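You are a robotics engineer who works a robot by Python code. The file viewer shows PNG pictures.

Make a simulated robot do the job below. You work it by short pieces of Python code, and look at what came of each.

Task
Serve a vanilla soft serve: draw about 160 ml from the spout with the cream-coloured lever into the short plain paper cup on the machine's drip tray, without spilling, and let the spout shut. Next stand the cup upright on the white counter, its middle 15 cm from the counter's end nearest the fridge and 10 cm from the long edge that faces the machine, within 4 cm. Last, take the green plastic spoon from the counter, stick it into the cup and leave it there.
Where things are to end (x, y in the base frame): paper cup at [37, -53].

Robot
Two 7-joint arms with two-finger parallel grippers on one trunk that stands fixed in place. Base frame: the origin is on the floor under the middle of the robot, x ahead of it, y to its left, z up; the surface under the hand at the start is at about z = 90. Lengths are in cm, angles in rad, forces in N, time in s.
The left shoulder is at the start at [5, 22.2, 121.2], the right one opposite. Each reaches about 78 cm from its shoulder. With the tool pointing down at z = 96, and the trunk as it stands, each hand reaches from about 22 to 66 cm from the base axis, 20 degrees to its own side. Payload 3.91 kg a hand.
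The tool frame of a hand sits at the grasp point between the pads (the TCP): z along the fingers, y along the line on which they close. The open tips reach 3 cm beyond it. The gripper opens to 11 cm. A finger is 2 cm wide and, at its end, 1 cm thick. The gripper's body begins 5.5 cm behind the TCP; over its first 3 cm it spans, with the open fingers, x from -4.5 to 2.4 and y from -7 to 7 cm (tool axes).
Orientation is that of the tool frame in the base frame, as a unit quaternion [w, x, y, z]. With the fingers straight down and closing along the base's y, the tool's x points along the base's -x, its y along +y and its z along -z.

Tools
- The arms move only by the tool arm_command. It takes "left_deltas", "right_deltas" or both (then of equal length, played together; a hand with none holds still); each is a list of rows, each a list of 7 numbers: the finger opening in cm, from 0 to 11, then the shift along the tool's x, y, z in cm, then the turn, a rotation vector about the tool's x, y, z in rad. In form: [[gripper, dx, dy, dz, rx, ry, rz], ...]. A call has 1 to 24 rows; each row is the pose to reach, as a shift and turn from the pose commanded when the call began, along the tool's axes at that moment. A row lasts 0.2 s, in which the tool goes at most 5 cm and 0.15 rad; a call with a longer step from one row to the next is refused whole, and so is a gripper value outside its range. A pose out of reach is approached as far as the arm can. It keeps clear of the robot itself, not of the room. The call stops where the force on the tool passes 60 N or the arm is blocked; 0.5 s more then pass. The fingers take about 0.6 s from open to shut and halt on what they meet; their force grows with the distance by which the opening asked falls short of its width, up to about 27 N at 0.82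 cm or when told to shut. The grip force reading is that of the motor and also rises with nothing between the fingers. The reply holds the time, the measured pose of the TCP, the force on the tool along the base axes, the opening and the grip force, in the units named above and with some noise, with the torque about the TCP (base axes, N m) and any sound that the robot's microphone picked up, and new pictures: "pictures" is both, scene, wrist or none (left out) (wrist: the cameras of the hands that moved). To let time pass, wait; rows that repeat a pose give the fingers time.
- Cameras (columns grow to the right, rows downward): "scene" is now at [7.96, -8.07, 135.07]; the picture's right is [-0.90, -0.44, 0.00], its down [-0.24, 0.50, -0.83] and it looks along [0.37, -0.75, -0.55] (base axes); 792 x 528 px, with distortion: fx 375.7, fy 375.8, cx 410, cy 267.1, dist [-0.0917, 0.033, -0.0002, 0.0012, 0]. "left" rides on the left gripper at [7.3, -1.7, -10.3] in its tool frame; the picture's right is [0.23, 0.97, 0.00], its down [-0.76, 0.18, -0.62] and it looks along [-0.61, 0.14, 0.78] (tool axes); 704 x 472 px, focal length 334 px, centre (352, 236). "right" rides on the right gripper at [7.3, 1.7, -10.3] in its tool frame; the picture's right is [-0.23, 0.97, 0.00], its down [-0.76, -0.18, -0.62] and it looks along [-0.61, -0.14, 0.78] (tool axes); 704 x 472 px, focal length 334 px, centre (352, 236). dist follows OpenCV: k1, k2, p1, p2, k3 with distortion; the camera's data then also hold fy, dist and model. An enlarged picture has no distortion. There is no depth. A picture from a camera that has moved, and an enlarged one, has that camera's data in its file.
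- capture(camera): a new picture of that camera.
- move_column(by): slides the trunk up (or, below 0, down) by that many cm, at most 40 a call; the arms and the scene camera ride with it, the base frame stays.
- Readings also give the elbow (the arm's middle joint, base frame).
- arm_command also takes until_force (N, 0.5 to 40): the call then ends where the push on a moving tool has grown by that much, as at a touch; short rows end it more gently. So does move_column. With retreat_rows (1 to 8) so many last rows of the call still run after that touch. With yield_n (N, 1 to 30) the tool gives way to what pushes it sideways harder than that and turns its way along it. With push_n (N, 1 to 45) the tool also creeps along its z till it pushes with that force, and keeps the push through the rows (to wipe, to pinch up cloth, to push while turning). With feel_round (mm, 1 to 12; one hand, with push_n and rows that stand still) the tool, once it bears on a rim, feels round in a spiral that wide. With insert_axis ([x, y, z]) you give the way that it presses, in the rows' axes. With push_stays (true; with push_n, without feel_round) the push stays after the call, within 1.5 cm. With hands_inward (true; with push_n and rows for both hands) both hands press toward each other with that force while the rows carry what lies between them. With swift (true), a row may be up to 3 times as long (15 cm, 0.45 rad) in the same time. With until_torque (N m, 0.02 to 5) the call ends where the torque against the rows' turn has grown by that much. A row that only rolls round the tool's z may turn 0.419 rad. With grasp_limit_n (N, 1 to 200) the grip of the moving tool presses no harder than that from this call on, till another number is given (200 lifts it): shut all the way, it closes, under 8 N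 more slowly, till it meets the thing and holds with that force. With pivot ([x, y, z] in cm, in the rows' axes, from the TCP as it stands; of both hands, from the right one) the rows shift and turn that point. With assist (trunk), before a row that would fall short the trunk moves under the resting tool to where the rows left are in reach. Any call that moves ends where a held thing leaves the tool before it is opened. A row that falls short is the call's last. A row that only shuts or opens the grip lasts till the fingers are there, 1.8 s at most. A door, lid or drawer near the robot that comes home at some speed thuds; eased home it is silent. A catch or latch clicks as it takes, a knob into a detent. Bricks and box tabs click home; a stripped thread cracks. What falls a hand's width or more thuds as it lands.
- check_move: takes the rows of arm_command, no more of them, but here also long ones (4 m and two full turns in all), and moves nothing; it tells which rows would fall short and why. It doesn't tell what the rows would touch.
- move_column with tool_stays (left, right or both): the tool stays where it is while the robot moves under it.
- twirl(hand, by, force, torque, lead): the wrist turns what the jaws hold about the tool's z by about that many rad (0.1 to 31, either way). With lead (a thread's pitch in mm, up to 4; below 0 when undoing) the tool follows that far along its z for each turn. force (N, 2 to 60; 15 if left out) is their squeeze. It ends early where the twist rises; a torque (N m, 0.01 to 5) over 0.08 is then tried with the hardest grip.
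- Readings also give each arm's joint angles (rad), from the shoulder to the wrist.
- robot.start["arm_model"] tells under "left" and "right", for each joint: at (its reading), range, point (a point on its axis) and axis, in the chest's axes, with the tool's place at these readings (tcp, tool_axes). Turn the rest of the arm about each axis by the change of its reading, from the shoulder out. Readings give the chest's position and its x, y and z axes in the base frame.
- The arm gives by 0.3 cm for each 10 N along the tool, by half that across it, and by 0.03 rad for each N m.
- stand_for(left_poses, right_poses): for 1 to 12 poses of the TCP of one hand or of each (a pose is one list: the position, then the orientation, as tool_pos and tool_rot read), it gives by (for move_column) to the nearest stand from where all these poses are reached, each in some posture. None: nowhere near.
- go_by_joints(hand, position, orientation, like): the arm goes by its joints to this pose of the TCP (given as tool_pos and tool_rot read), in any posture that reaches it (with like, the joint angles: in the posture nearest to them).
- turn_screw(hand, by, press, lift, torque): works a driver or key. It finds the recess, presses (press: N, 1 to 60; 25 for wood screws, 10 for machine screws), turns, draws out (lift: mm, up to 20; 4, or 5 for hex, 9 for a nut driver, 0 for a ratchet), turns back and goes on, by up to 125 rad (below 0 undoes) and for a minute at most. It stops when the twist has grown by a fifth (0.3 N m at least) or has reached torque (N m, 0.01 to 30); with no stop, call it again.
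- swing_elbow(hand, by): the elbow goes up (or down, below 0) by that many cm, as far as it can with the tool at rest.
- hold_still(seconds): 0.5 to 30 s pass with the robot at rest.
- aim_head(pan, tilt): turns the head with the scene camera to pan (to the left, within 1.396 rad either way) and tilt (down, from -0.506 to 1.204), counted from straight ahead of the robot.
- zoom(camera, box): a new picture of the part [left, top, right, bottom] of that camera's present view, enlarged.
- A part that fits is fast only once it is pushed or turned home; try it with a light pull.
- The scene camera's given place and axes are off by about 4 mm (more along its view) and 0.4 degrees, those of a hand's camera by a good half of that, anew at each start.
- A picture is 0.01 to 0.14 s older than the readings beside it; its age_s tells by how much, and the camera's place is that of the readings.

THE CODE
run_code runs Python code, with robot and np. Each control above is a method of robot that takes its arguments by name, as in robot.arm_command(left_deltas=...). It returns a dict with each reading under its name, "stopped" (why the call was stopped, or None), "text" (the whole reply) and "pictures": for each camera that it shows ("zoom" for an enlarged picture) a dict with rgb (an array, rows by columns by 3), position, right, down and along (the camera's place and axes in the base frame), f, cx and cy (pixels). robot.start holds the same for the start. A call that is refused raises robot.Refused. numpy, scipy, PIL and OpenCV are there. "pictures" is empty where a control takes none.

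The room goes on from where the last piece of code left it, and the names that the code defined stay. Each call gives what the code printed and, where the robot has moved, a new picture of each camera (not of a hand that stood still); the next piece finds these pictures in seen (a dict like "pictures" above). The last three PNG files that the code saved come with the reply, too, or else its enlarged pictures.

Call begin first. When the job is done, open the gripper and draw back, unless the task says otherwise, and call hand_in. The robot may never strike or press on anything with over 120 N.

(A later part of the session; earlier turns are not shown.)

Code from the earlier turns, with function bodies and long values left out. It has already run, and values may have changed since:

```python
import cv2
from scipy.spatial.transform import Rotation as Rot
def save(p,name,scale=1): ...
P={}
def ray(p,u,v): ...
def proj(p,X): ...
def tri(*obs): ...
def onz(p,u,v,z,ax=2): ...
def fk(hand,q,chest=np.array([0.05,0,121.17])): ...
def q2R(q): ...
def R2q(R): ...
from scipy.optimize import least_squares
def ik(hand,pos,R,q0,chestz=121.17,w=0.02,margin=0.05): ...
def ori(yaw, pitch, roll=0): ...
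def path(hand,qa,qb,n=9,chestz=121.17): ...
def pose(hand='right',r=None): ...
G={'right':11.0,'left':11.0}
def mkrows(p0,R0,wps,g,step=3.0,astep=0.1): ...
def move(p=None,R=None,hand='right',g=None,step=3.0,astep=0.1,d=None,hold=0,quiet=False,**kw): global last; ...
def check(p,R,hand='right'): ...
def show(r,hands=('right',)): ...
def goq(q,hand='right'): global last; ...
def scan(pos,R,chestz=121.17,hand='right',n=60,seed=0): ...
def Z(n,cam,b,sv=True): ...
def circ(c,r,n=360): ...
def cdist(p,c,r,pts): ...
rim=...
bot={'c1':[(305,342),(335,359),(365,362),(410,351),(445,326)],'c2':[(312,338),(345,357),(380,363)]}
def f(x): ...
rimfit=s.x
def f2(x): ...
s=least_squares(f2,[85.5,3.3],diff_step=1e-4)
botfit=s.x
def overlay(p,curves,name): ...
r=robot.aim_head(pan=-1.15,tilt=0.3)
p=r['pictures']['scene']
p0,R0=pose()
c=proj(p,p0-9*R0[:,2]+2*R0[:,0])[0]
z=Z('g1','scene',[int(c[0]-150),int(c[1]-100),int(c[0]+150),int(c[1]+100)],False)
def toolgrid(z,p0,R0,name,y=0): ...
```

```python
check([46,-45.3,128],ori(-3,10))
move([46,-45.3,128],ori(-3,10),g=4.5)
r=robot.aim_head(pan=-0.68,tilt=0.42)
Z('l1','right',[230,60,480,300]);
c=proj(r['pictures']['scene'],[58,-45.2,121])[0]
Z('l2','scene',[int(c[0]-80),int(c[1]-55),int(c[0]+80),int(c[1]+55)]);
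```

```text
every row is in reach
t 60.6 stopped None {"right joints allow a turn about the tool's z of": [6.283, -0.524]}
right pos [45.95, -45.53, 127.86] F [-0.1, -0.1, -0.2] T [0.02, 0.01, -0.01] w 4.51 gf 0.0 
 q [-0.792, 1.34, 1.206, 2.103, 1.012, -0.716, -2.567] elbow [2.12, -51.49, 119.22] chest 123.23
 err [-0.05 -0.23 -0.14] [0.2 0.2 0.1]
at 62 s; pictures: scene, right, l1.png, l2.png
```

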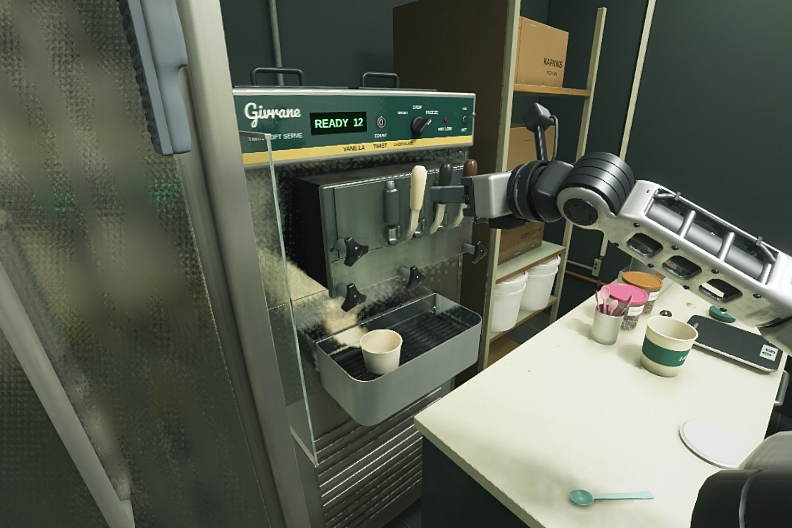

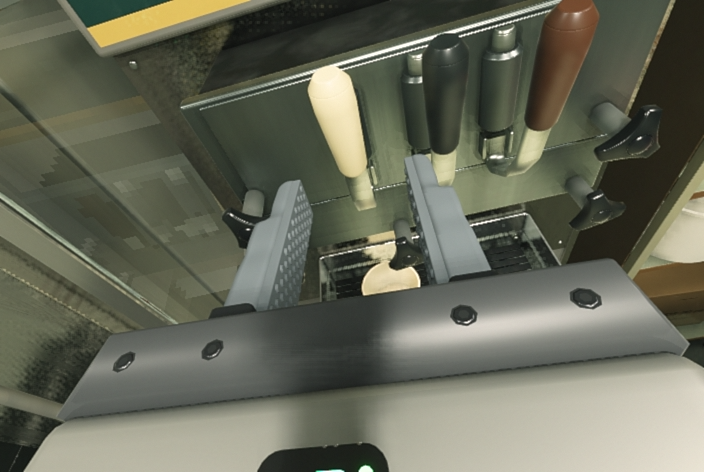

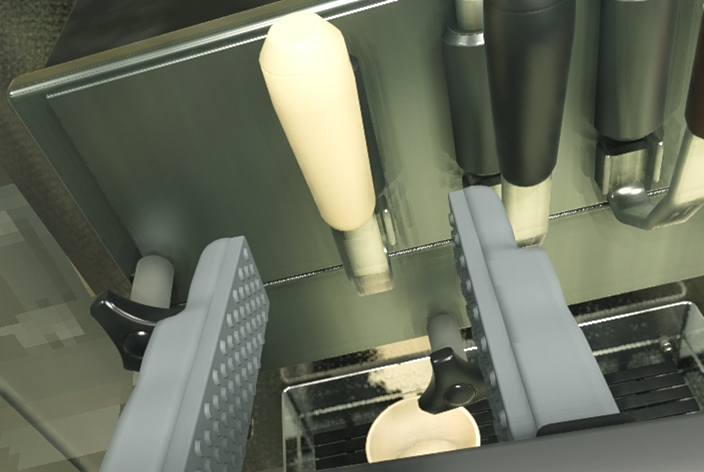

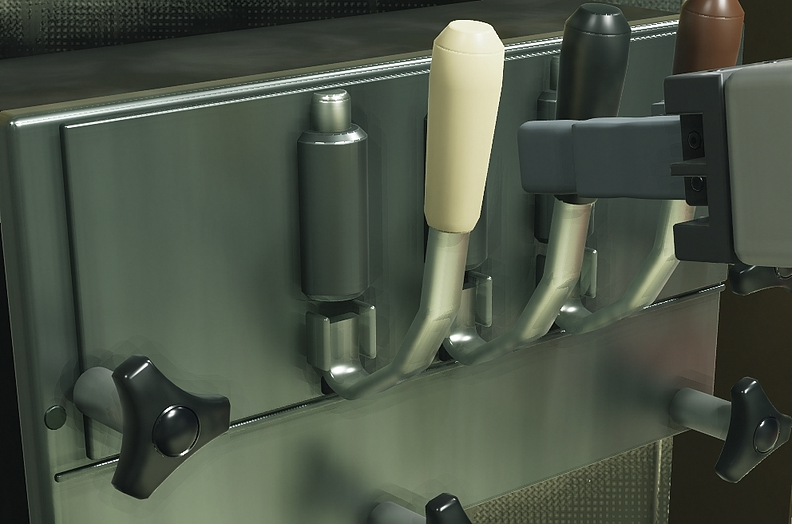

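```python
P['r5']=seen['right'];P['h9']=seen['scene']
a,b=P['l1'],P['l2']
print('top',*tri((a,299,25),(b,470,24)))
print('grip bot',*tri((a,350,218),(b,449,226)))
for uv in [(342,335),(345,380),(333,95),(470,24),(449,226),(425,345)]: print(uv,onz(b,*uv,-45.25,1))
print('choc clevis',*tri((a,630,160),(b,568,270)))
print('width',np.linalg.norm(onz(a,260,62,54.5,0)-onz(a,346,50,54.5,0)),np.linalg.norm(onz(a,320,205,55,0)-onz(a,375,200,55,0)))
print(onz(a,303,56,54.5,0),onz(a,348,203,55,0))
```

```text
top [ 54.951 -45.747 129.854] [0.077 0.077]
grip bot [ 55.717 -45.583 122.931] [0.016 0.016]
(342, 335) [ 61.384 -45.25  117.629]
(345, 380) [ 61.254 -45.25  115.864]
(333, 95) [ 61.633 -45.25  126.582]
(470, 24) [ 54.36  -45.25  129.898]
(449, 226) [ 55.326 -45.25  123.054]
(425, 345) [ 56.581 -45.25  118.461]
choc clevis [ 62.105 -58.004 117.57 ] [0.011 0.011]
width 2.2917518860523622 1.8083439936474348
[ 54.5   -45.648 129.324] [ 55.    -45.704 124.092]
at 62 s; pictures: none, as the robot has not moved
```

```python
HG=np.array([55.0,-45.55,126.6]);PIV=np.array([61.8,-45.55,117.6])
move([49,-45.55,128.2],ori(0,15),g=4.2,step=2)
p0,R0=pose()
def lev(phi,p=HG,R=ori(0,15)):
    Q=Rot.from_rotvec([0,-phi,0]).as_matrix();return PIV+Q@(p-PIV),Q@R
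rr=[[4.2]+(R0.T@(p-p0)).tolist()+Rot.from_matrix(R0.T@R).as_rotvec().tolist() for p,R in [lev(x) for x in (0,.2,.4,.6,.8,1.0)]]
print(robot.check_move(right_deltas=rr)['text'])
move(HG,ori(0,15),step=1,until_force=4)
Z('l3','right',[230,100,480,300]);
```

```text
t 62.7 stopped None {"right joints allow a turn about the tool's z of": [5.585, -0.349]}
right pos [49.02, -45.46, 128.21] F [0.1, -0.4, 0.4] T [-0.02, 0.01, 0.0] w 4.21 gf 0.1 
 q [-0.796, 1.473, 1.189, 1.958, 1.18, -0.716, -2.683] elbow [4.78, -51.92, 122.17] chest 123.23
 err [0.02 0.09 0.01] [ 0.2 -0.3  0.1]
every row is in reach
t 65.5 stopped None {"right joints allow a turn about the tool's z of": [5.585, -0.349]}
right pos [55.23, -45.37, 126.72] F [0.0, 0.6, 0.7] T [0.0, -0.01, 0.01] w 4.21 gf 0.1 
 q [-0.859, 1.676, 1.077, 1.766, 1.115, -0.543, -2.567] elbow [9.31, -51.8, 125.69] chest 123.23
 err [0.23 0.18 0.12] [-0.1 -0.   0.2]
at 65 s; pictures: scene, right, l3.png
```

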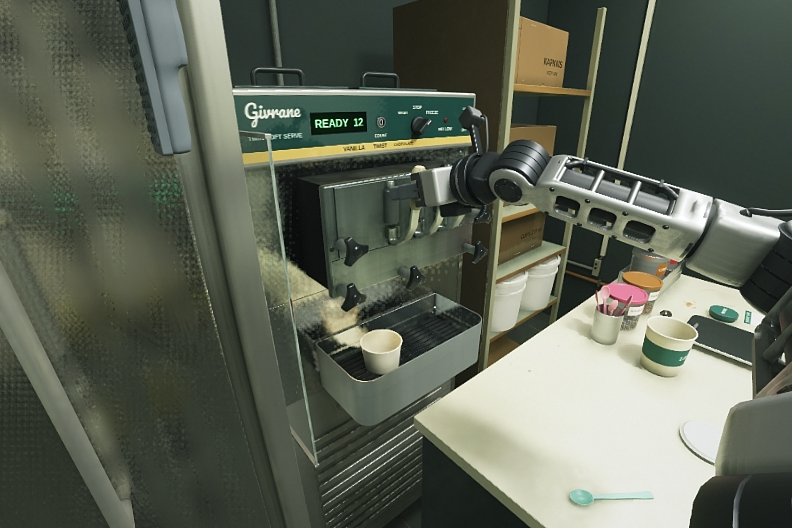

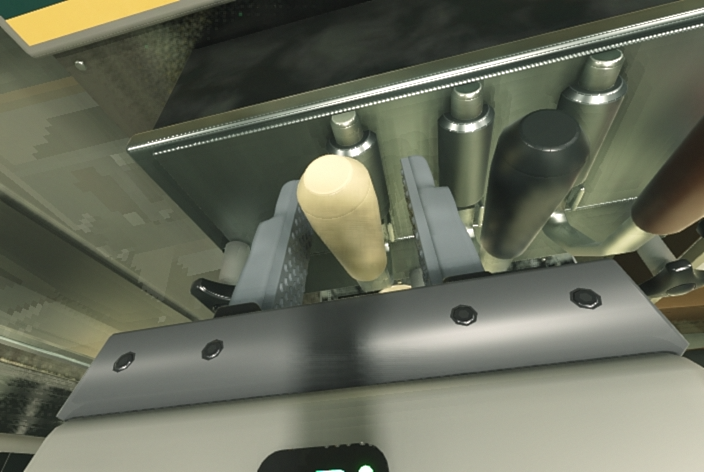

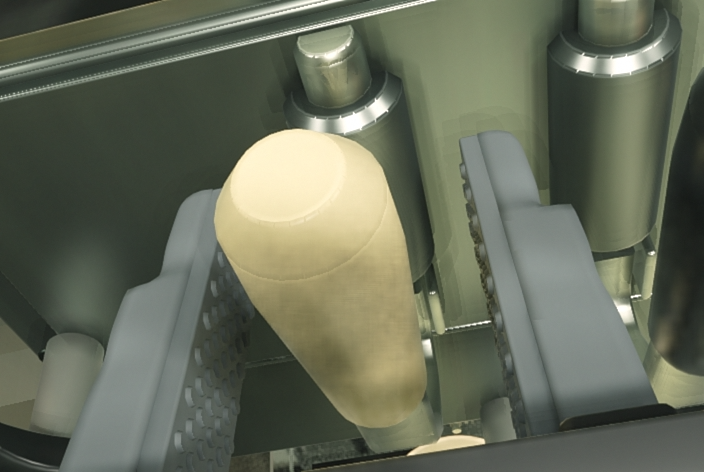

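```python
print(*tri((P['l3'],288,177),(P['l1'],299,25)),onz(P['l3'],288,177,129.85))
p0,R0=pose()
print(proj(P['l3'],[p0+R0@[1,2.1,3],p0+R0@[1,-2.1,3]]))
print(proj(P['l3'],[[55.4,y,124] for y in(-45.4,-45.6,-45.8)]))
```

```text
[ 53.735 -45.675 130.46 ] [0.154 0.154] [ 54.481 -45.355 129.85 ]
[[443.773 120.07 ]
 [219.24  168.635]]
[[374.483 366.33 ]
 [384.918 364.552]
 [395.391 362.767]]
at 65 s; pictures: none, as the robot has not moved
```

```python
G['right']=0
last=robot.arm_command(right_deltas=[[0,0,-0.1,0,0,0,0]]*6,grasp_limit_n=18);show(last)
last=robot.hold_still(seconds=1);show(last)
c=proj(P['h9'],[66,-45.2,97])[0];print(c)
BOX=[int(c[0]-95),int(c[1]-63),int(c[0]+95),int(c[1]+63)]
Z('f0','scene',BOX);
```

```text
t 66.7 stopped None {'left_mean force': [0.19, 0.09, 0.03], 'right_mean force': [-0.02, -0.33, 0.36], "right joints allow a turn about the tool's z of": [5.585, -0.349]}
right pos [55.31, -45.31, 126.68] F [-0.8, 0.0, -0.5] T [0.02, 0.01, -0.04] w 2.27 gf 16.0 
 q [-0.857, 1.677, 1.077, 1.766, 1.112, -0.546, -2.564] elbow [9.21, -51.63, 125.88] chest 123.23
t 67.7 stopped None {'left_mean force': [-0.06, 0.15, 0.01], 'right_mean force': [-0.03, -0.06, 0.09]}
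right pos [55.31, -45.31, 126.68] F [-0.1, -0.5, -0.5] T [-0.01, 0.02, 0.0] w 2.27 gf 15.2 
 q [-0.857, 1.677, 1.077, 1.766, 1.112, -0.546, -2.564] elbow [9.21, -51.63, 125.88] chest 123.23
[380.384 320.997]
at 68 s; pictures: scene, right, f0.png
```

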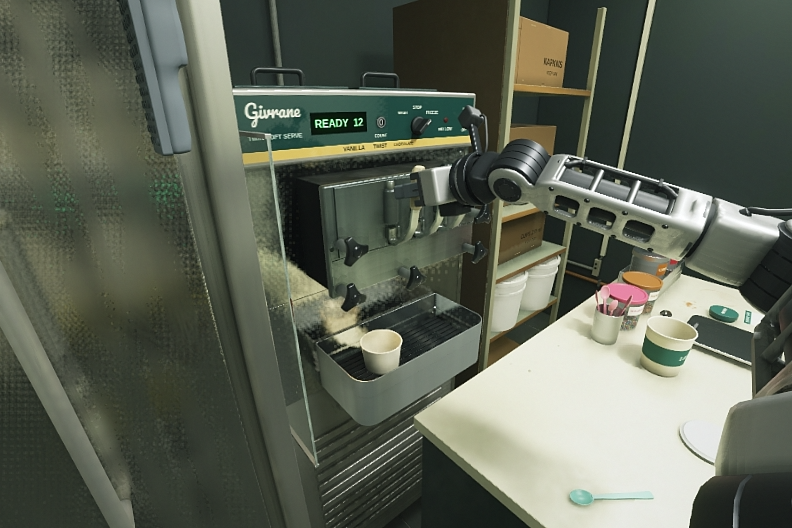

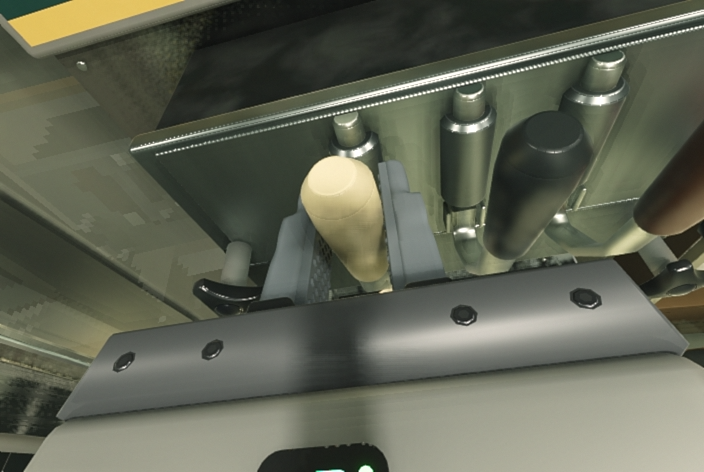

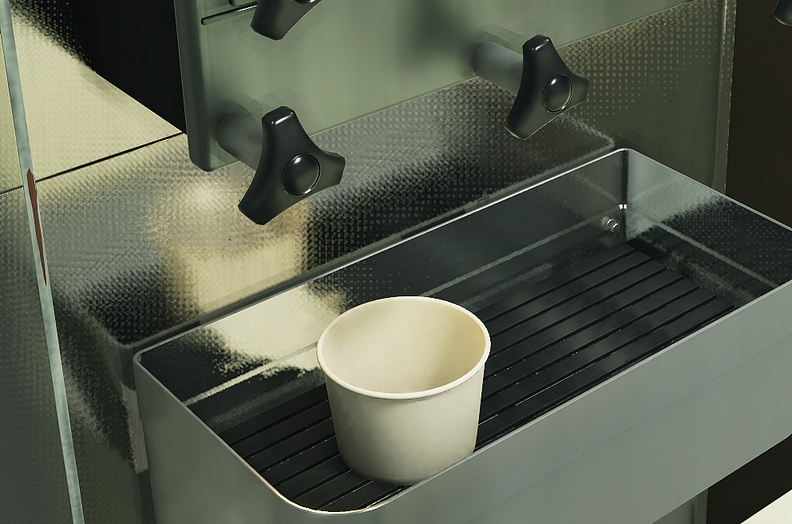

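```python
p0,R0=pose();PL0,RL0=p0.copy(),R0.copy()
pv=(R0.T@(np.array([61.8,p0[1],117.6])-p0)).tolist();print(pv)
def turn(dphi,n=None,hold=0,**kw):
    global last
    n=n or max(1,int(np.ceil(abs(dphi)/0.08)))
    rows=[[0,0,0,0,0,dphi*i/n,0] for i in range(1,n+1)];rows+=[rows[-1]]*hold
    last=robot.arm_command(right_deltas=rows,pivot=pv,**kw);return last
def brief(r): print('t',r['time'],r['stopped'],'pos',r['right_tool_pos'],'phi',round(Rot.from_matrix(RL0.T@q2R(r['right_tool_rot'])).as_rotvec()[1],3),'F',r['right_wrist_force'],'T',r['right_ft_torque'],'w',r['right_gripper_width'],{k:r[k] for k in r if 'sound' in k or 'heard' in k})
def pulse(phi,hold=0,name='p'):
    brief(last)
    r1=turn(phi,hold=hold)
    z=robot.zoom(camera='scene',box=BOX)['pictures']['zoom']
    r2=turn(-phi)
    brief(r1);brief(r2)
    P[name+'a']=z;save(z,name+'a.png')
    return r1,r2
r1,r2=pulse(0.14,name='p1')
Z('p1b','scene',BOX);
```

```text
[-7.097837584797569, -0.0015330077800695444, 8.613199130968837]
t 67.7 None pos [55.31, -45.31, 126.68] phi 0.0 F [-0.1, -0.5, -0.5] T [-0.01, 0.02, 0.0] w 2.27 {}
t 68.5 None pos [54.02, -45.23, 125.82] phi 0.145 F [2.8, -1.0, 2.9] T [-0.01, -0.01, 0.08] w 2.27 {}
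t 69.5 None pos [55.26, -45.29, 126.78] phi 0.004 F [0.7, 0.6, 1.7] T [0.08, 0.09, 0.04] w 2.27 {}
at 70 s; pictures: scene, p1a.png, p1b.png
```

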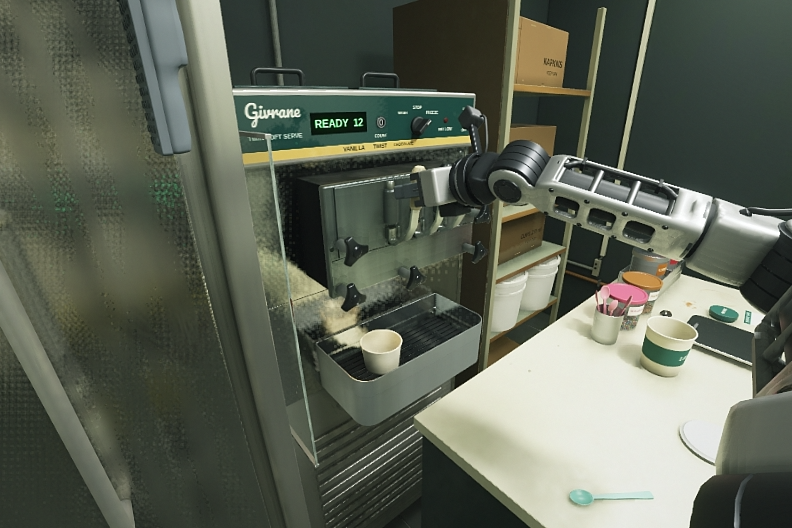

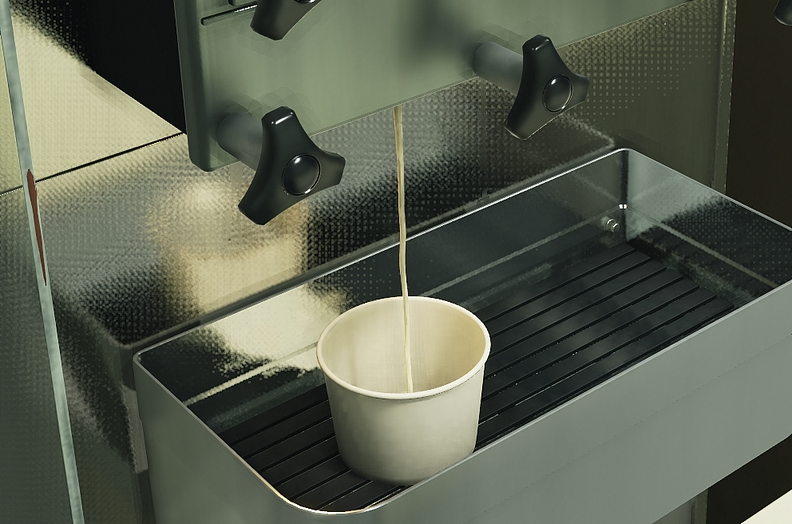

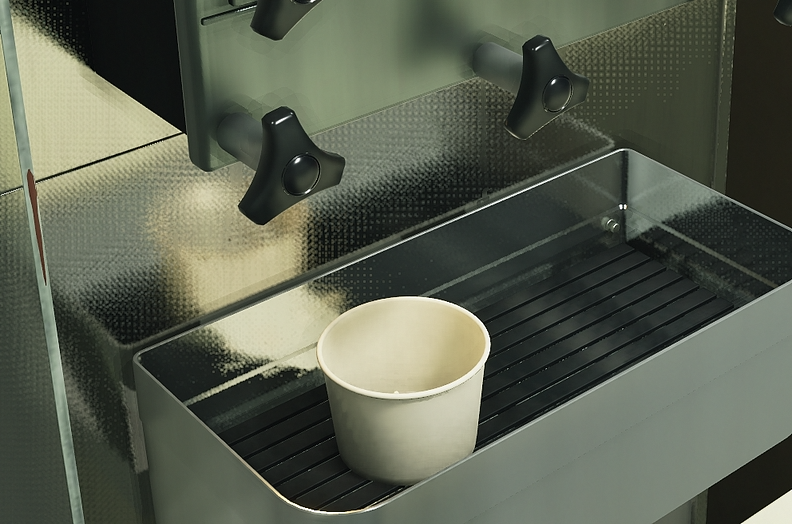

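```python
r1,r2=pulse(0.24,hold=4,name='p2')
last=robot.hold_still(seconds=1)
c=proj(P['h9'],[66.2,-45.2,90])[0];CB=[int(c[0]-48),int(c[1]-32),int(c[0]+48),int(c[1]+32)]
Z('p2b','scene',CB);
```

```text
t 69.5 None pos [55.26, -45.29, 126.78] phi 0.004 F [0.7, 0.6, 1.7] T [0.08, 0.09, 0.04] w 2.27 {}
t 71.6 None pos [53.29, -45.27, 125.13] phi 0.236 F [4.2, -2.5, 1.9] T [-0.07, 0.03, -0.03] w 2.26 {}
t 72.7 None pos [55.2, -45.42, 126.74] phi 0.003 F [2.2, 0.1, 0.2] T [0.06, 0.08, 0.02] w 2.26 {}
at 74 s; pictures: scene, p2a.png, p2b.png
```

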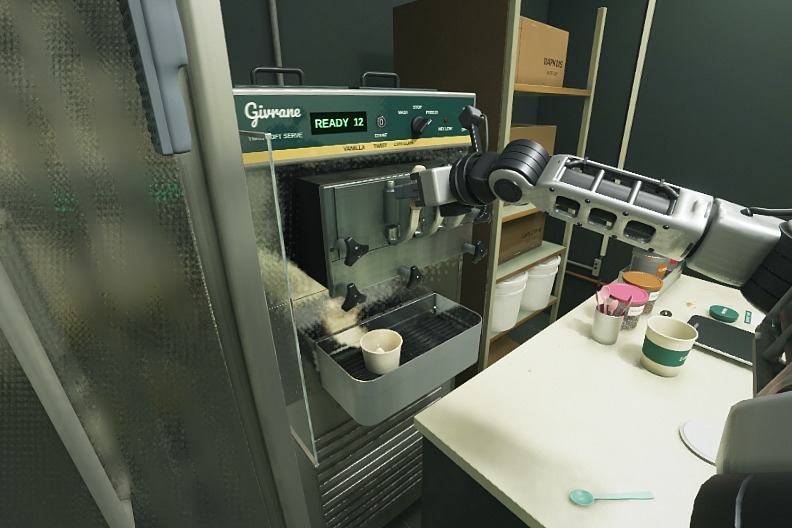

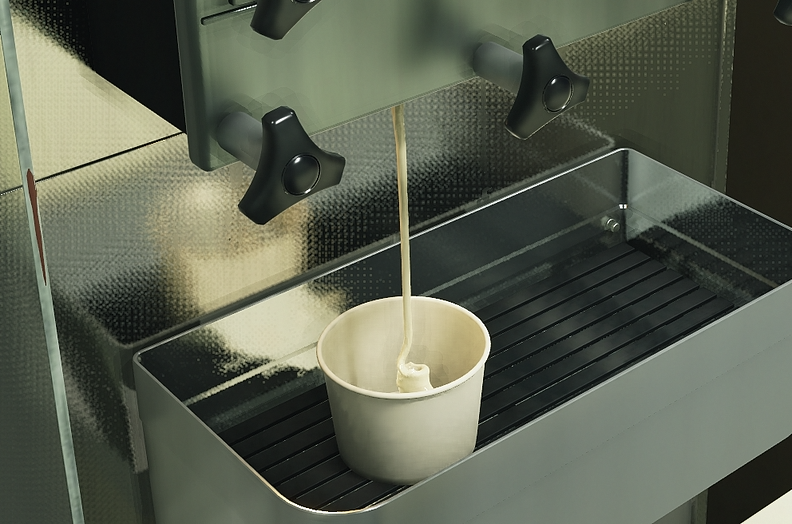

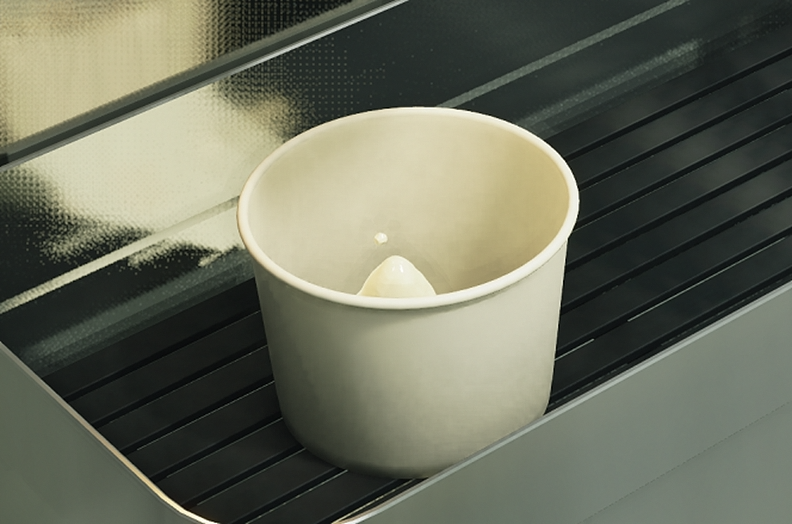

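```python
last=robot.hold_still(seconds=4);Z('p2c','scene',CB)
last=robot.hold_still(seconds=8);Z('p2d','scene',CB);brief(last);print(last['right_mean force'])
```

```text
t 86.0 None pos [55.23, -45.42, 126.76] phi -0.0 F [3.6, -0.4, -0.5] T [0.02, 0.05, -0.01] w 2.26 {}
[3.3, 0.06, -0.4]
at 86 s; pictures: scene, p2c.png, p2d.png
```

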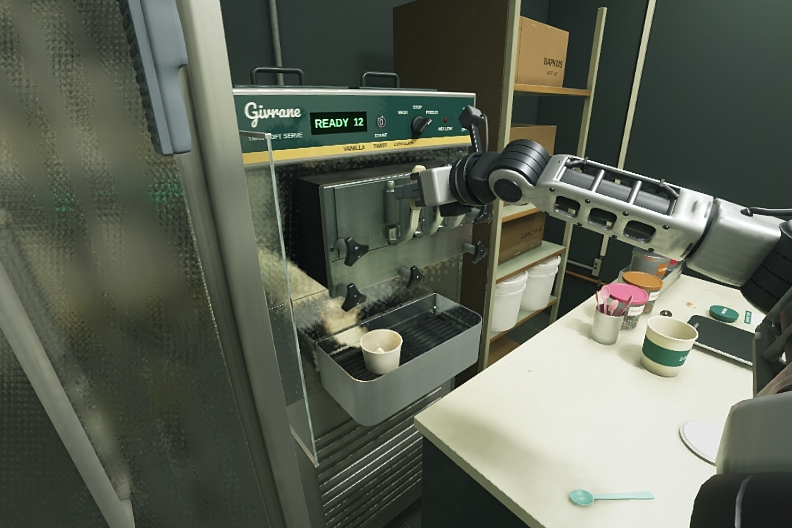

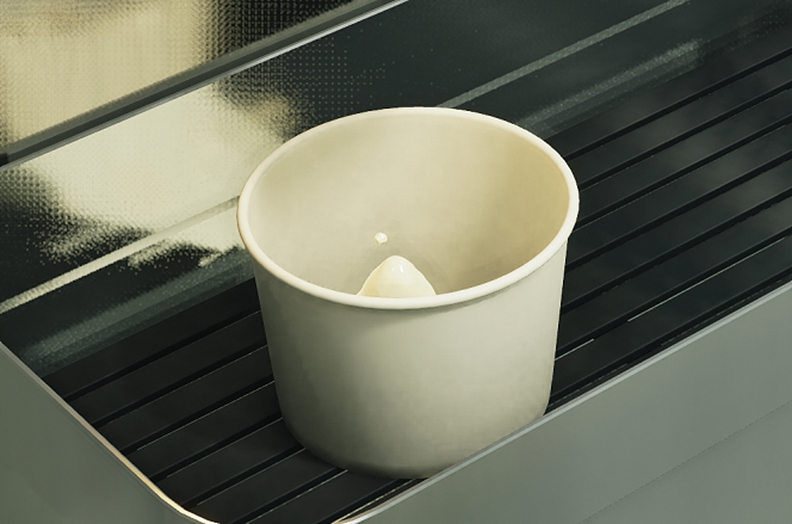

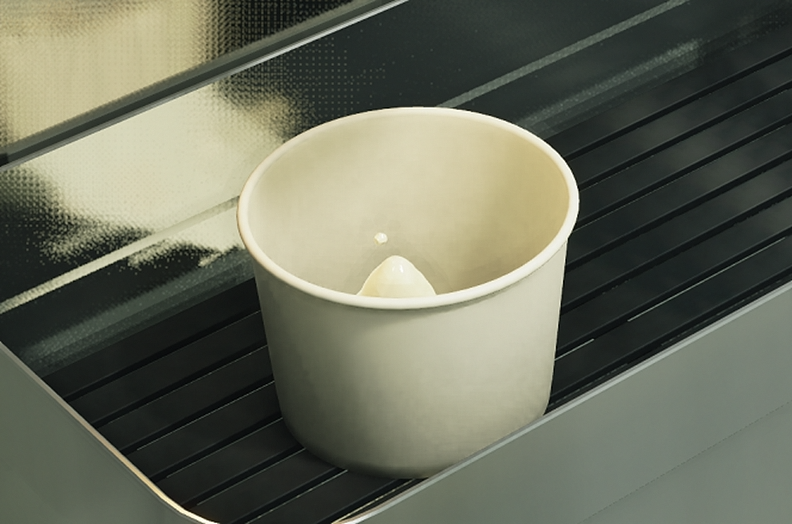

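```python
print(onz(P['p2d'],397,256,66.2,0))
r1,r2=pulse(0.24,hold=18,name='p3')
last=robot.hold_still(seconds=1.5)
Z('p3b','scene',CB);
```

```text
[ 66.2   -44.887  90.27 ]
t 86.0 None pos [55.23, -45.42, 126.76] phi -0.0 F [3.6, -0.4, -0.5] T [0.02, 0.05, -0.01] w 2.26 {}
t 90.2 None pos [53.49, -45.39, 125.13] phi 0.236 F [3.1, -1.2, 2.7] T [-0.07, 0.04, -0.06] w 2.26 {}
t 91.8 None pos [55.19, -45.29, 126.68] phi 0.003 F [-1.8, -0.4, -0.9] T [0.02, 0.0, 0.07] w 2.26 {}
at 94 s; pictures: scene, p3a.png, p3b.png
```

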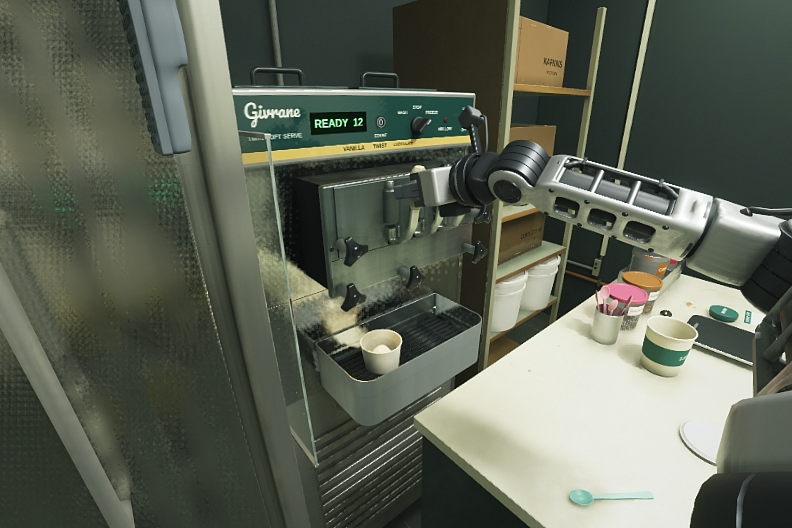

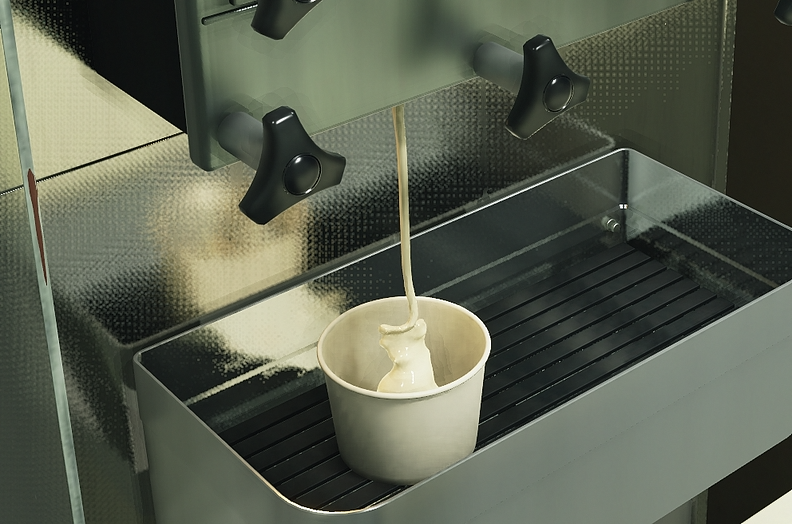

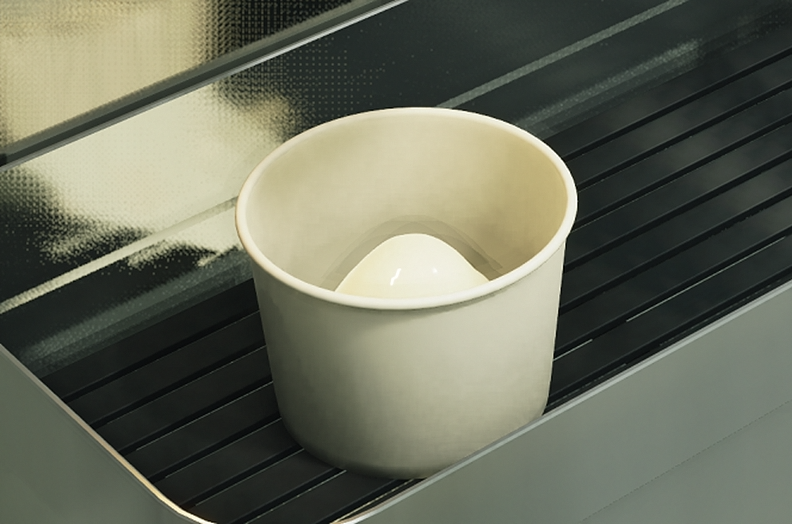

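```python
def leave():
    global last
    G['right']=4.2
    last=robot.arm_command(right_deltas=[[4.2,0,0,0,0,0,0]]*3)
    move([46,-45.3,129],ori(0,15),step=2,quiet=True)
leave()
check([46,-44,106],ori(-5,20))
move([45,-44,106],ori(-5,20),g=11)
move([54.5,-43,101.5],ori(-5,20),step=2,until_force=5)
def cupzoom(n,cam='right',half=6.5,c=(66.2,-45.2,90),sv=True):
    p=robot.capture(camera=cam)['pictures'][cam];uv=proj(p,c)[0];h=half*p['f']/np.dot(np.array(c)-p['position'],p['along'])
    return Z(n,cam,[int(uv[0]-1.5*h),int(uv[1]-h),int(uv[0]+1.5*h),int(uv[1]+h)],sv)
cupzoom('v1');
```

```text
every row is in reach
t 98.8 stopped None {"right joints allow a turn about the tool's z of": [6.283, -1.222]}
right pos [44.78, -43.71, 105.89] F [-0.1, 0.6, 0.7] T [0.04, -0.02, 0.02] w 11.0 gf 0.1 
 q [-0.6, 1.079, 0.466, 2.138, 0.396, -0.557, -2.347] elbow [-1.02, -48.79, 111.53] chest 123.23
 err [-0.22  0.29 -0.11] [ 0.  -0.3 -0. ]
t 103.5 stopped None {"right joints allow a turn about the tool's z of": [6.283, -1.571]}
right pos [54.8, -43.01, 101.46] F [-0.1, -0.5, -0.5] T [-0.01, -0.01, 0.01] w 11.0 gf 0.1 
 q [0.113, 1.021, -0.195, 1.761, 0.319, -0.522, -2.384] elbow [8.68, -47.55, 107.83] chest 123.3
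 err [ 0.3  -0.01 -0.04] [ 0.  -0.1  0.1]
at 104 s; pictures: scene, right, v1.png
```

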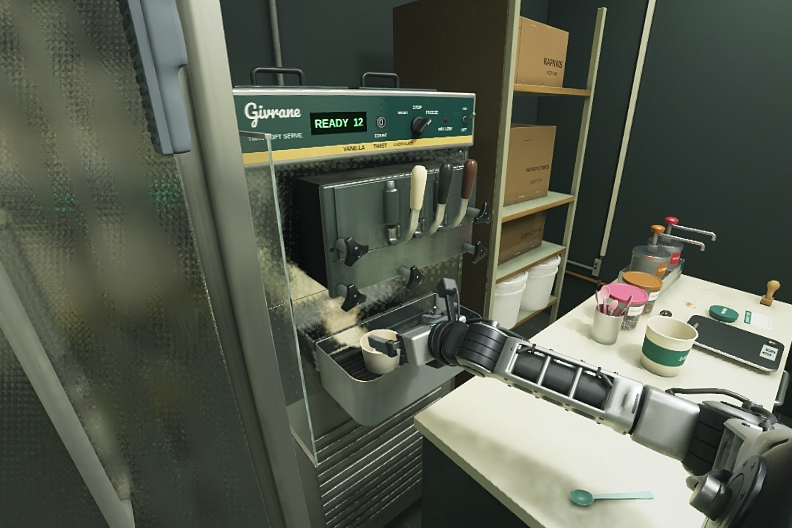

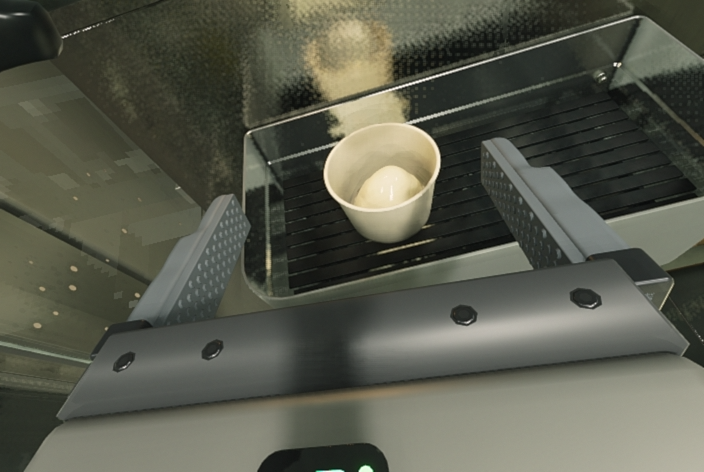

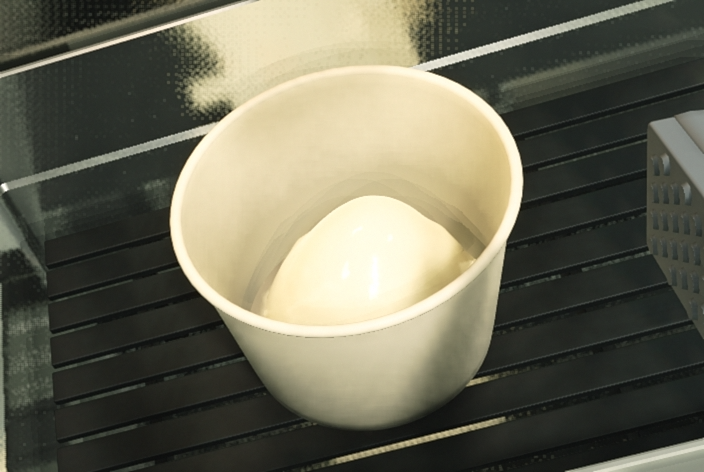

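```python
rim['v1']=[(170,226),(190,160),(262,97),(365,65),(460,84),(510,130),(523,185),(495,258),(420,314),(320,337),(230,315),(187,275)]
bot['v1']=[(275,395),(310,420),(360,429),(420,416),(468,385)]
def frim(x,keys): return np.concatenate([cdist(P[k],x[:3],x[3],rim[k]) for k in keys])
for keys in (['c1','v1'],['v1','c2'],['c1','c2','v1']):
    s=least_squares(frim,[66.2,-45.2,92.,4.5],args=(keys,),diff_step=1e-4);print(keys,s.x,np.abs(s.fun).mean())
s=least_squares(frim,[66.2,-45.2,92.,4.5],args=(['c1','v1'],),diff_step=1e-4);RF=s.x
s=least_squares(lambda x:np.concatenate([cdist(P[k],[RF[0],RF[1],x[0]],x[1],bot[k]) for k in('c1','v1')]),[85.5,3.4],diff_step=1e-4);BF=s.x;print(BF,s.fun.round(1))
# contrast-stretched empty cup, for the floor line
def stretch(p,lo=150,hi=245):
    a=p['rgb'].astype(float);return np.clip((a-lo)/(hi-lo)*255,0,255).astype(np.uint8)
im=stretch(P['c1']);save(im[90:380,200:490],'e1.png',3)
save(stretch(P['v1'],150,255)[50:350,150:540],'e2.png',2.5)
```

```text
['c1', 'v1'] [ 66.008 -45.15   92.212   4.559] 1.6897034429374458
['v1', 'c2'] [ 66.154 -45.145  91.972   4.598] 1.48998766603277
['c1', 'c2', 'v1'] [ 66.176 -45.158  92.005   4.597] 2.020840622012295
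[86.336  3.76 ] [6.2 2.9 1.5 0.2 1.9 0.4 1.9 1.6 0.8 2.3]
at 104 s; pictures: e1.png, e2.png
```

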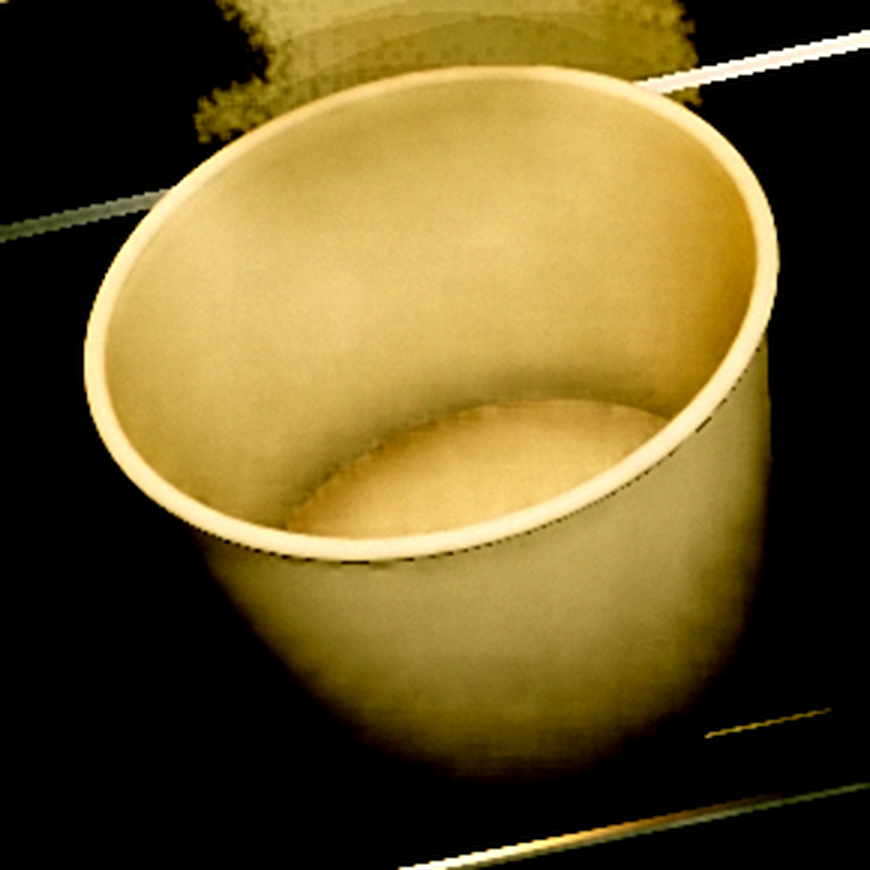

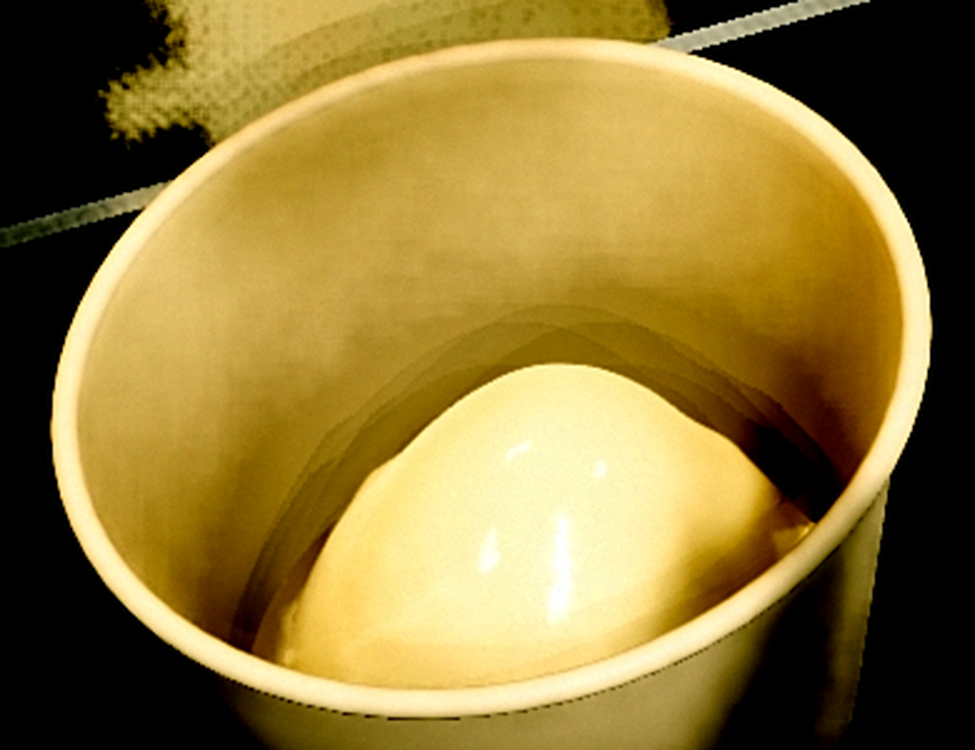

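```python
def axdist(p,u,v,c):
    o,d=ray(p,u,v);t=np.dot(c[:2]-o[:2],d[:2])/np.dot(d[:2],d[:2]);X=o+t*d
    return np.sign(np.cross(np.r_[d[:2],0],np.r_[X[:2]-c[:2],0])[2])*np.linalg.norm(X[:2]-c[:2]),X[2]
C=np.array([66.1,-45.15,92.1])
for k,pts in dict(p2d=[(237,215),(579,200),(253,268),(567,240),(268,345),(557,330),(281,412),(548,400)],z4=[(250,250),(389,247),(255,270),(385,268),(263,322),(382,292)]).items():
    for uv in pts: print(k,uv,np.round(axdist(P[k],*uv,C),2))
floor=[(200+u/3,90+v/3) for u,v in [(290,522),(350,462),(440,417),(540,400),(620,404),(668,417)]]
inner=[(200+u/3,90+v/3) for u,v in [(105,350),(757,255),(500,82),(350,538),(200,200),(620,470)]]
s=least_squares(lambda x:cdist(P['c1'],[x[0],x[1],92.15],x[2],inner),[66,-45.1,4.2],diff_step=1e-4);print('inner',s.x,s.fun);ci=s.x
for rb in (3.4,3.5,3.6,3.7):
    s=least_squares(lambda x:cdist(P['c1'],[ci[0],ci[1],x[0]],rb,floor),[86.5],diff_step=1e-4);print('floor',rb,s.x,s.fun.round(1))
```

```text
p2d (237, 215) [ 4.45 92.01]
p2d (579, 200) [-4.63 91.92]
p2d (253, 268) [ 4.11 90.27]
p2d (567, 240) [-4.3  90.63]
p2d (268, 345) [ 3.84 87.71]
p2d (557, 330) [-4.   87.67]
p2d (281, 412) [ 3.6  85.43]
p2d (548, 400) [-3.72 85.31]
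z4 (250, 250) [ 4.39 92.22]
z4 (389, 247) [-4.67 92.11]
z4 (255, 270) [ 4.1  90.84]
z4 (385, 268) [-4.4  90.66]
z4 (263, 322) [ 3.67 87.24]
z4 (382, 292) [-4.19 89.  ]
inner [ 66.092 -45.253   4.213] [1.607 0.229 0.24  1.591 1.8   0.758]
floor 3.4 [86.938] [1.2 0.2 0.8 1.4 0.1 1.5]
floor 3.5 [86.821] [0.8 0.3 0.5 1.2 0.2 1.1]
floor 3.6 [86.709] [0.4 0.4 0.2 1.  0.1 0.6]
floor 3.7 [86.596] [0.  0.5 0.2 0.7 0.2 0.3]
at 104 s; pictures: none, as the robot has not moved
```

```python
ZF=86.6
def rin(z): return 3.68+(z-ZF)*0.1
def surf(x,r): # cx,cy,ztop,drop at r=3.7,n
    return x[2]-x[3]*(r/3.7)**x[4]
def silres(x,obs):
    out=[]
    for k,pts in obs.items():
        for uv in pts:
            o,d=ray(P[k],*uv);t0=np.dot(x[:2]-o[:2],d[:2])/np.dot(d[:2],d[:2]);t=t0+np.linspace(-7,7,700)
            X=o+t[:,None]*d;r=np.linalg.norm(X[:,:2]-x[:2],axis=1);g=np.minimum(surf(x,r)-X[:,2],X[:,2]-ZF+0.0)
            out.append(g.max())
    return np.array(out)
def volume(x):
    g=np.arange(-4.4,4.4,0.04);X,Y=np.meshgrid(g,g);rc=np.hypot(X,Y);r=np.hypot(X+C[0]-x[0],Y+C[1]-x[1])
    lo=np.maximum(ZF,ZF+(rc-3.68)/0.1);return (np.clip(surf(x,r)-lo,0,None)*(rc<4.25)).sum()*0.04**2
obs={'v1':[(150+u/2.5,50+v/2.5) for u,v in [(300,580),(350,500),(400,450),(470,392),(550,363),(620,378),(700,422),(760,470)]],'p3b':[(335,291),(360,262),(390,239),(415,234),(445,243),(490,279)]}
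s=least_squares(silres,[66,-45.2,90.5,4,1.8],args=(obs,),diff_step=1e-4);print(s.x,s.fun.round(2),volume(s.x))
obs={'p2d':[(358,293),(375,272),(397,256),(418,270),(435,293)]}
s=least_squares(lambda y:silres(np.r_[66,y],obs),[-45,90,12,1.5],diff_step=1e-4);print(s.x,s.fun.round(2),volume(np.r_[66,s.x]))
```

```text
[ 66.389 -45.444  90.436   4.302   1.664] [-0.11 -0.11  0.01 -0.11 -0.29 -0.22 -0.03  0.16  0.35  0.22  0.07  0.03 -0.    0.01] 65.15854802394391
[-44.659  90.462   8.4     1.448] [-0.04  0.05 -0.01 -0.05  0.04] 23.836480142661987
at 104 s; pictures: none, as the robot has not moved
```

```python
def tolever():
    global last
    move([45,-44,107],ori(-5,20),quiet=True)
    move([46,-45.3,128.5],ori(0,15),g=4.2)
    move([50,-45.3,128],ori(0,15),step=2,quiet=True)
    move([55.1,-45.35,126.65],ori(0,15),step=1,until_force=4)
tolever()
```

```text
t 106.9 stopped None {"right joints allow a turn about the tool's z of": [6.283, -0.175]}
right pos [45.85, -45.82, 128.13] F [-0.4, 0.1, -0.7] T [0.05, 0.0, -0.01] w 4.98 gf 0.0 
 q [-0.66, 1.358, 1.145, 2.04, 1.215, -0.819, -2.768] elbow [2.83, -51.7, 119.36] chest 123.32
 err [-0.15 -0.52 -0.37] [-0.3 -0.   0.2]
t 110.8 stopped None {"right joints allow a turn about the tool's z of": [5.585, -0.524]}
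right pos [54.94, -45.09, 126.73] F [-0.1, 0.0, -0.4] T [0.01, -0.03, 0.0] w 4.22 gf 0.0 
 q [-0.744, 1.67, 0.956, 1.789, 1.091, -0.543, -2.532] elbow [9.12, -51.68, 125.99] chest 123.32
 err [-0.16  0.26  0.08] [-0.   0.1 -0.2]
at 111 s; pictures: scene, right
```

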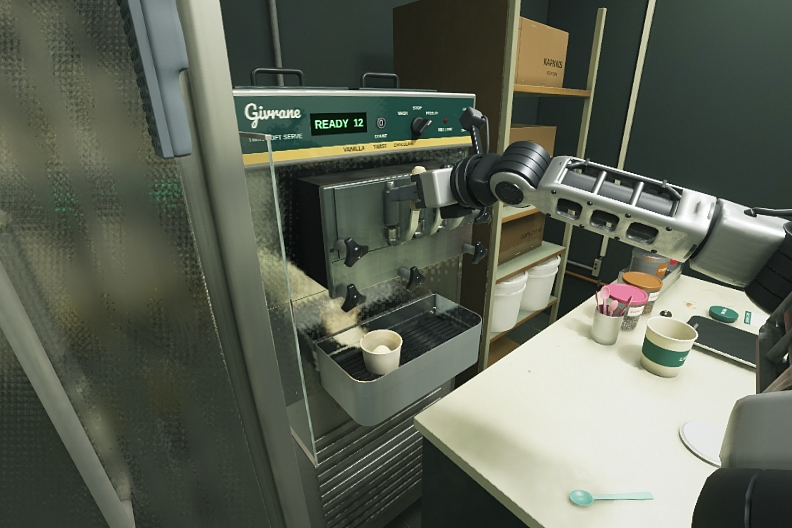

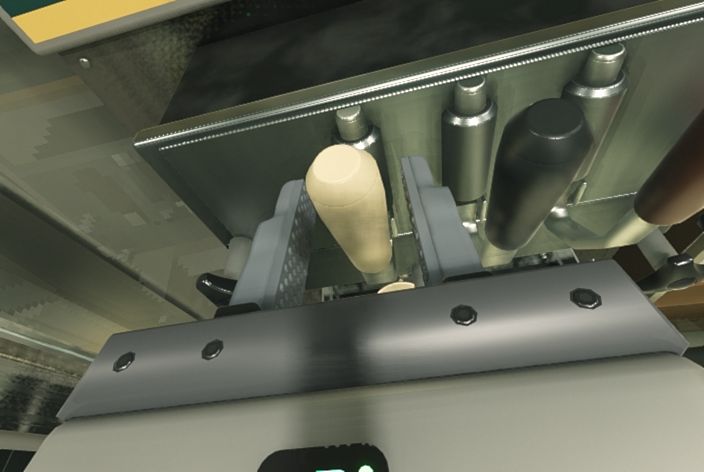

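```python
def griplever():
    global last,pv,PL0,RL0
    p0,R0=pose();dy=float((R0.T@np.array([0,-45.3-p0[1],0]))[1])
    G['right']=0
    last=robot.arm_command(right_deltas=[[0,0,dy,0,0,0,0]]*6,grasp_limit_n=18)
    last=robot.hold_still(seconds=0.6);show(last)
    p0,R0=pose();PL0,RL0=p0.copy(),R0.copy();pv=(R0.T@(np.array([61.8,p0[1],117.6])-p0)).tolist()
griplever()
r1,r2=pulse(0.24,hold=9,name='p4');last=robot.hold_still(seconds=1.5);Z('p4b','scene',CB,False)
r1,r2=pulse(0.24,hold=9,name='p5');last=robot.hold_still(seconds=1.5);Z('p5b','scene',CB)
```

```text
t 112.6 stopped None {'left_mean force': [0.04, -0.01, 0.22], 'right_mean force': [-0.32, 0.2, 0.19]}
right pos [54.85, -45.34, 126.73] F [-0.5, -0.4, -0.3] T [-0.02, -0.03, -0.02] w 2.25 gf 16.0 
 q [-0.74, 1.669, 0.955, 1.784, 1.103, -0.541, -2.546] elbow [8.78, -51.8, 126.15] chest 123.32
t 112.6 None pos [54.85, -45.34, 126.73] phi 0.0 F [-0.5, -0.4, -0.3] T [-0.02, -0.03, -0.02] w 2.25 {}
t 115.1 None pos [53.23, -45.36, 125.14] phi 0.238 F [3.0, 1.1, 1.1] T [-0.06, 0.05, -0.01] w 2.25 {}
t 116.5 None pos [54.77, -45.36, 126.6] phi -0.003 F [-2.2, 3.6, -2.5] T [-0.07, 0.03, 0.03] w 2.25 {}
t 118.0 None pos [54.76, -45.36, 126.6] phi -0.003 F [-0.9, 3.6, -3.6] T [0.02, 0.02, 0.1] w 2.25 {}
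t 120.4 None pos [53.01, -45.28, 124.94] phi 0.238 F [5.0, 1.3, 2.2] T [-0.02, 0.02, -0.02] w 2.25 {}
t 121.5 None pos [54.78, -45.28, 126.68] phi 0.003 F [2.1, 0.8, 0.4] T [0.04, 0.05, 0.03] w 2.25 {}
at 123 s; pictures: scene, right, p4a.png, p5a.png, p5b.png
```

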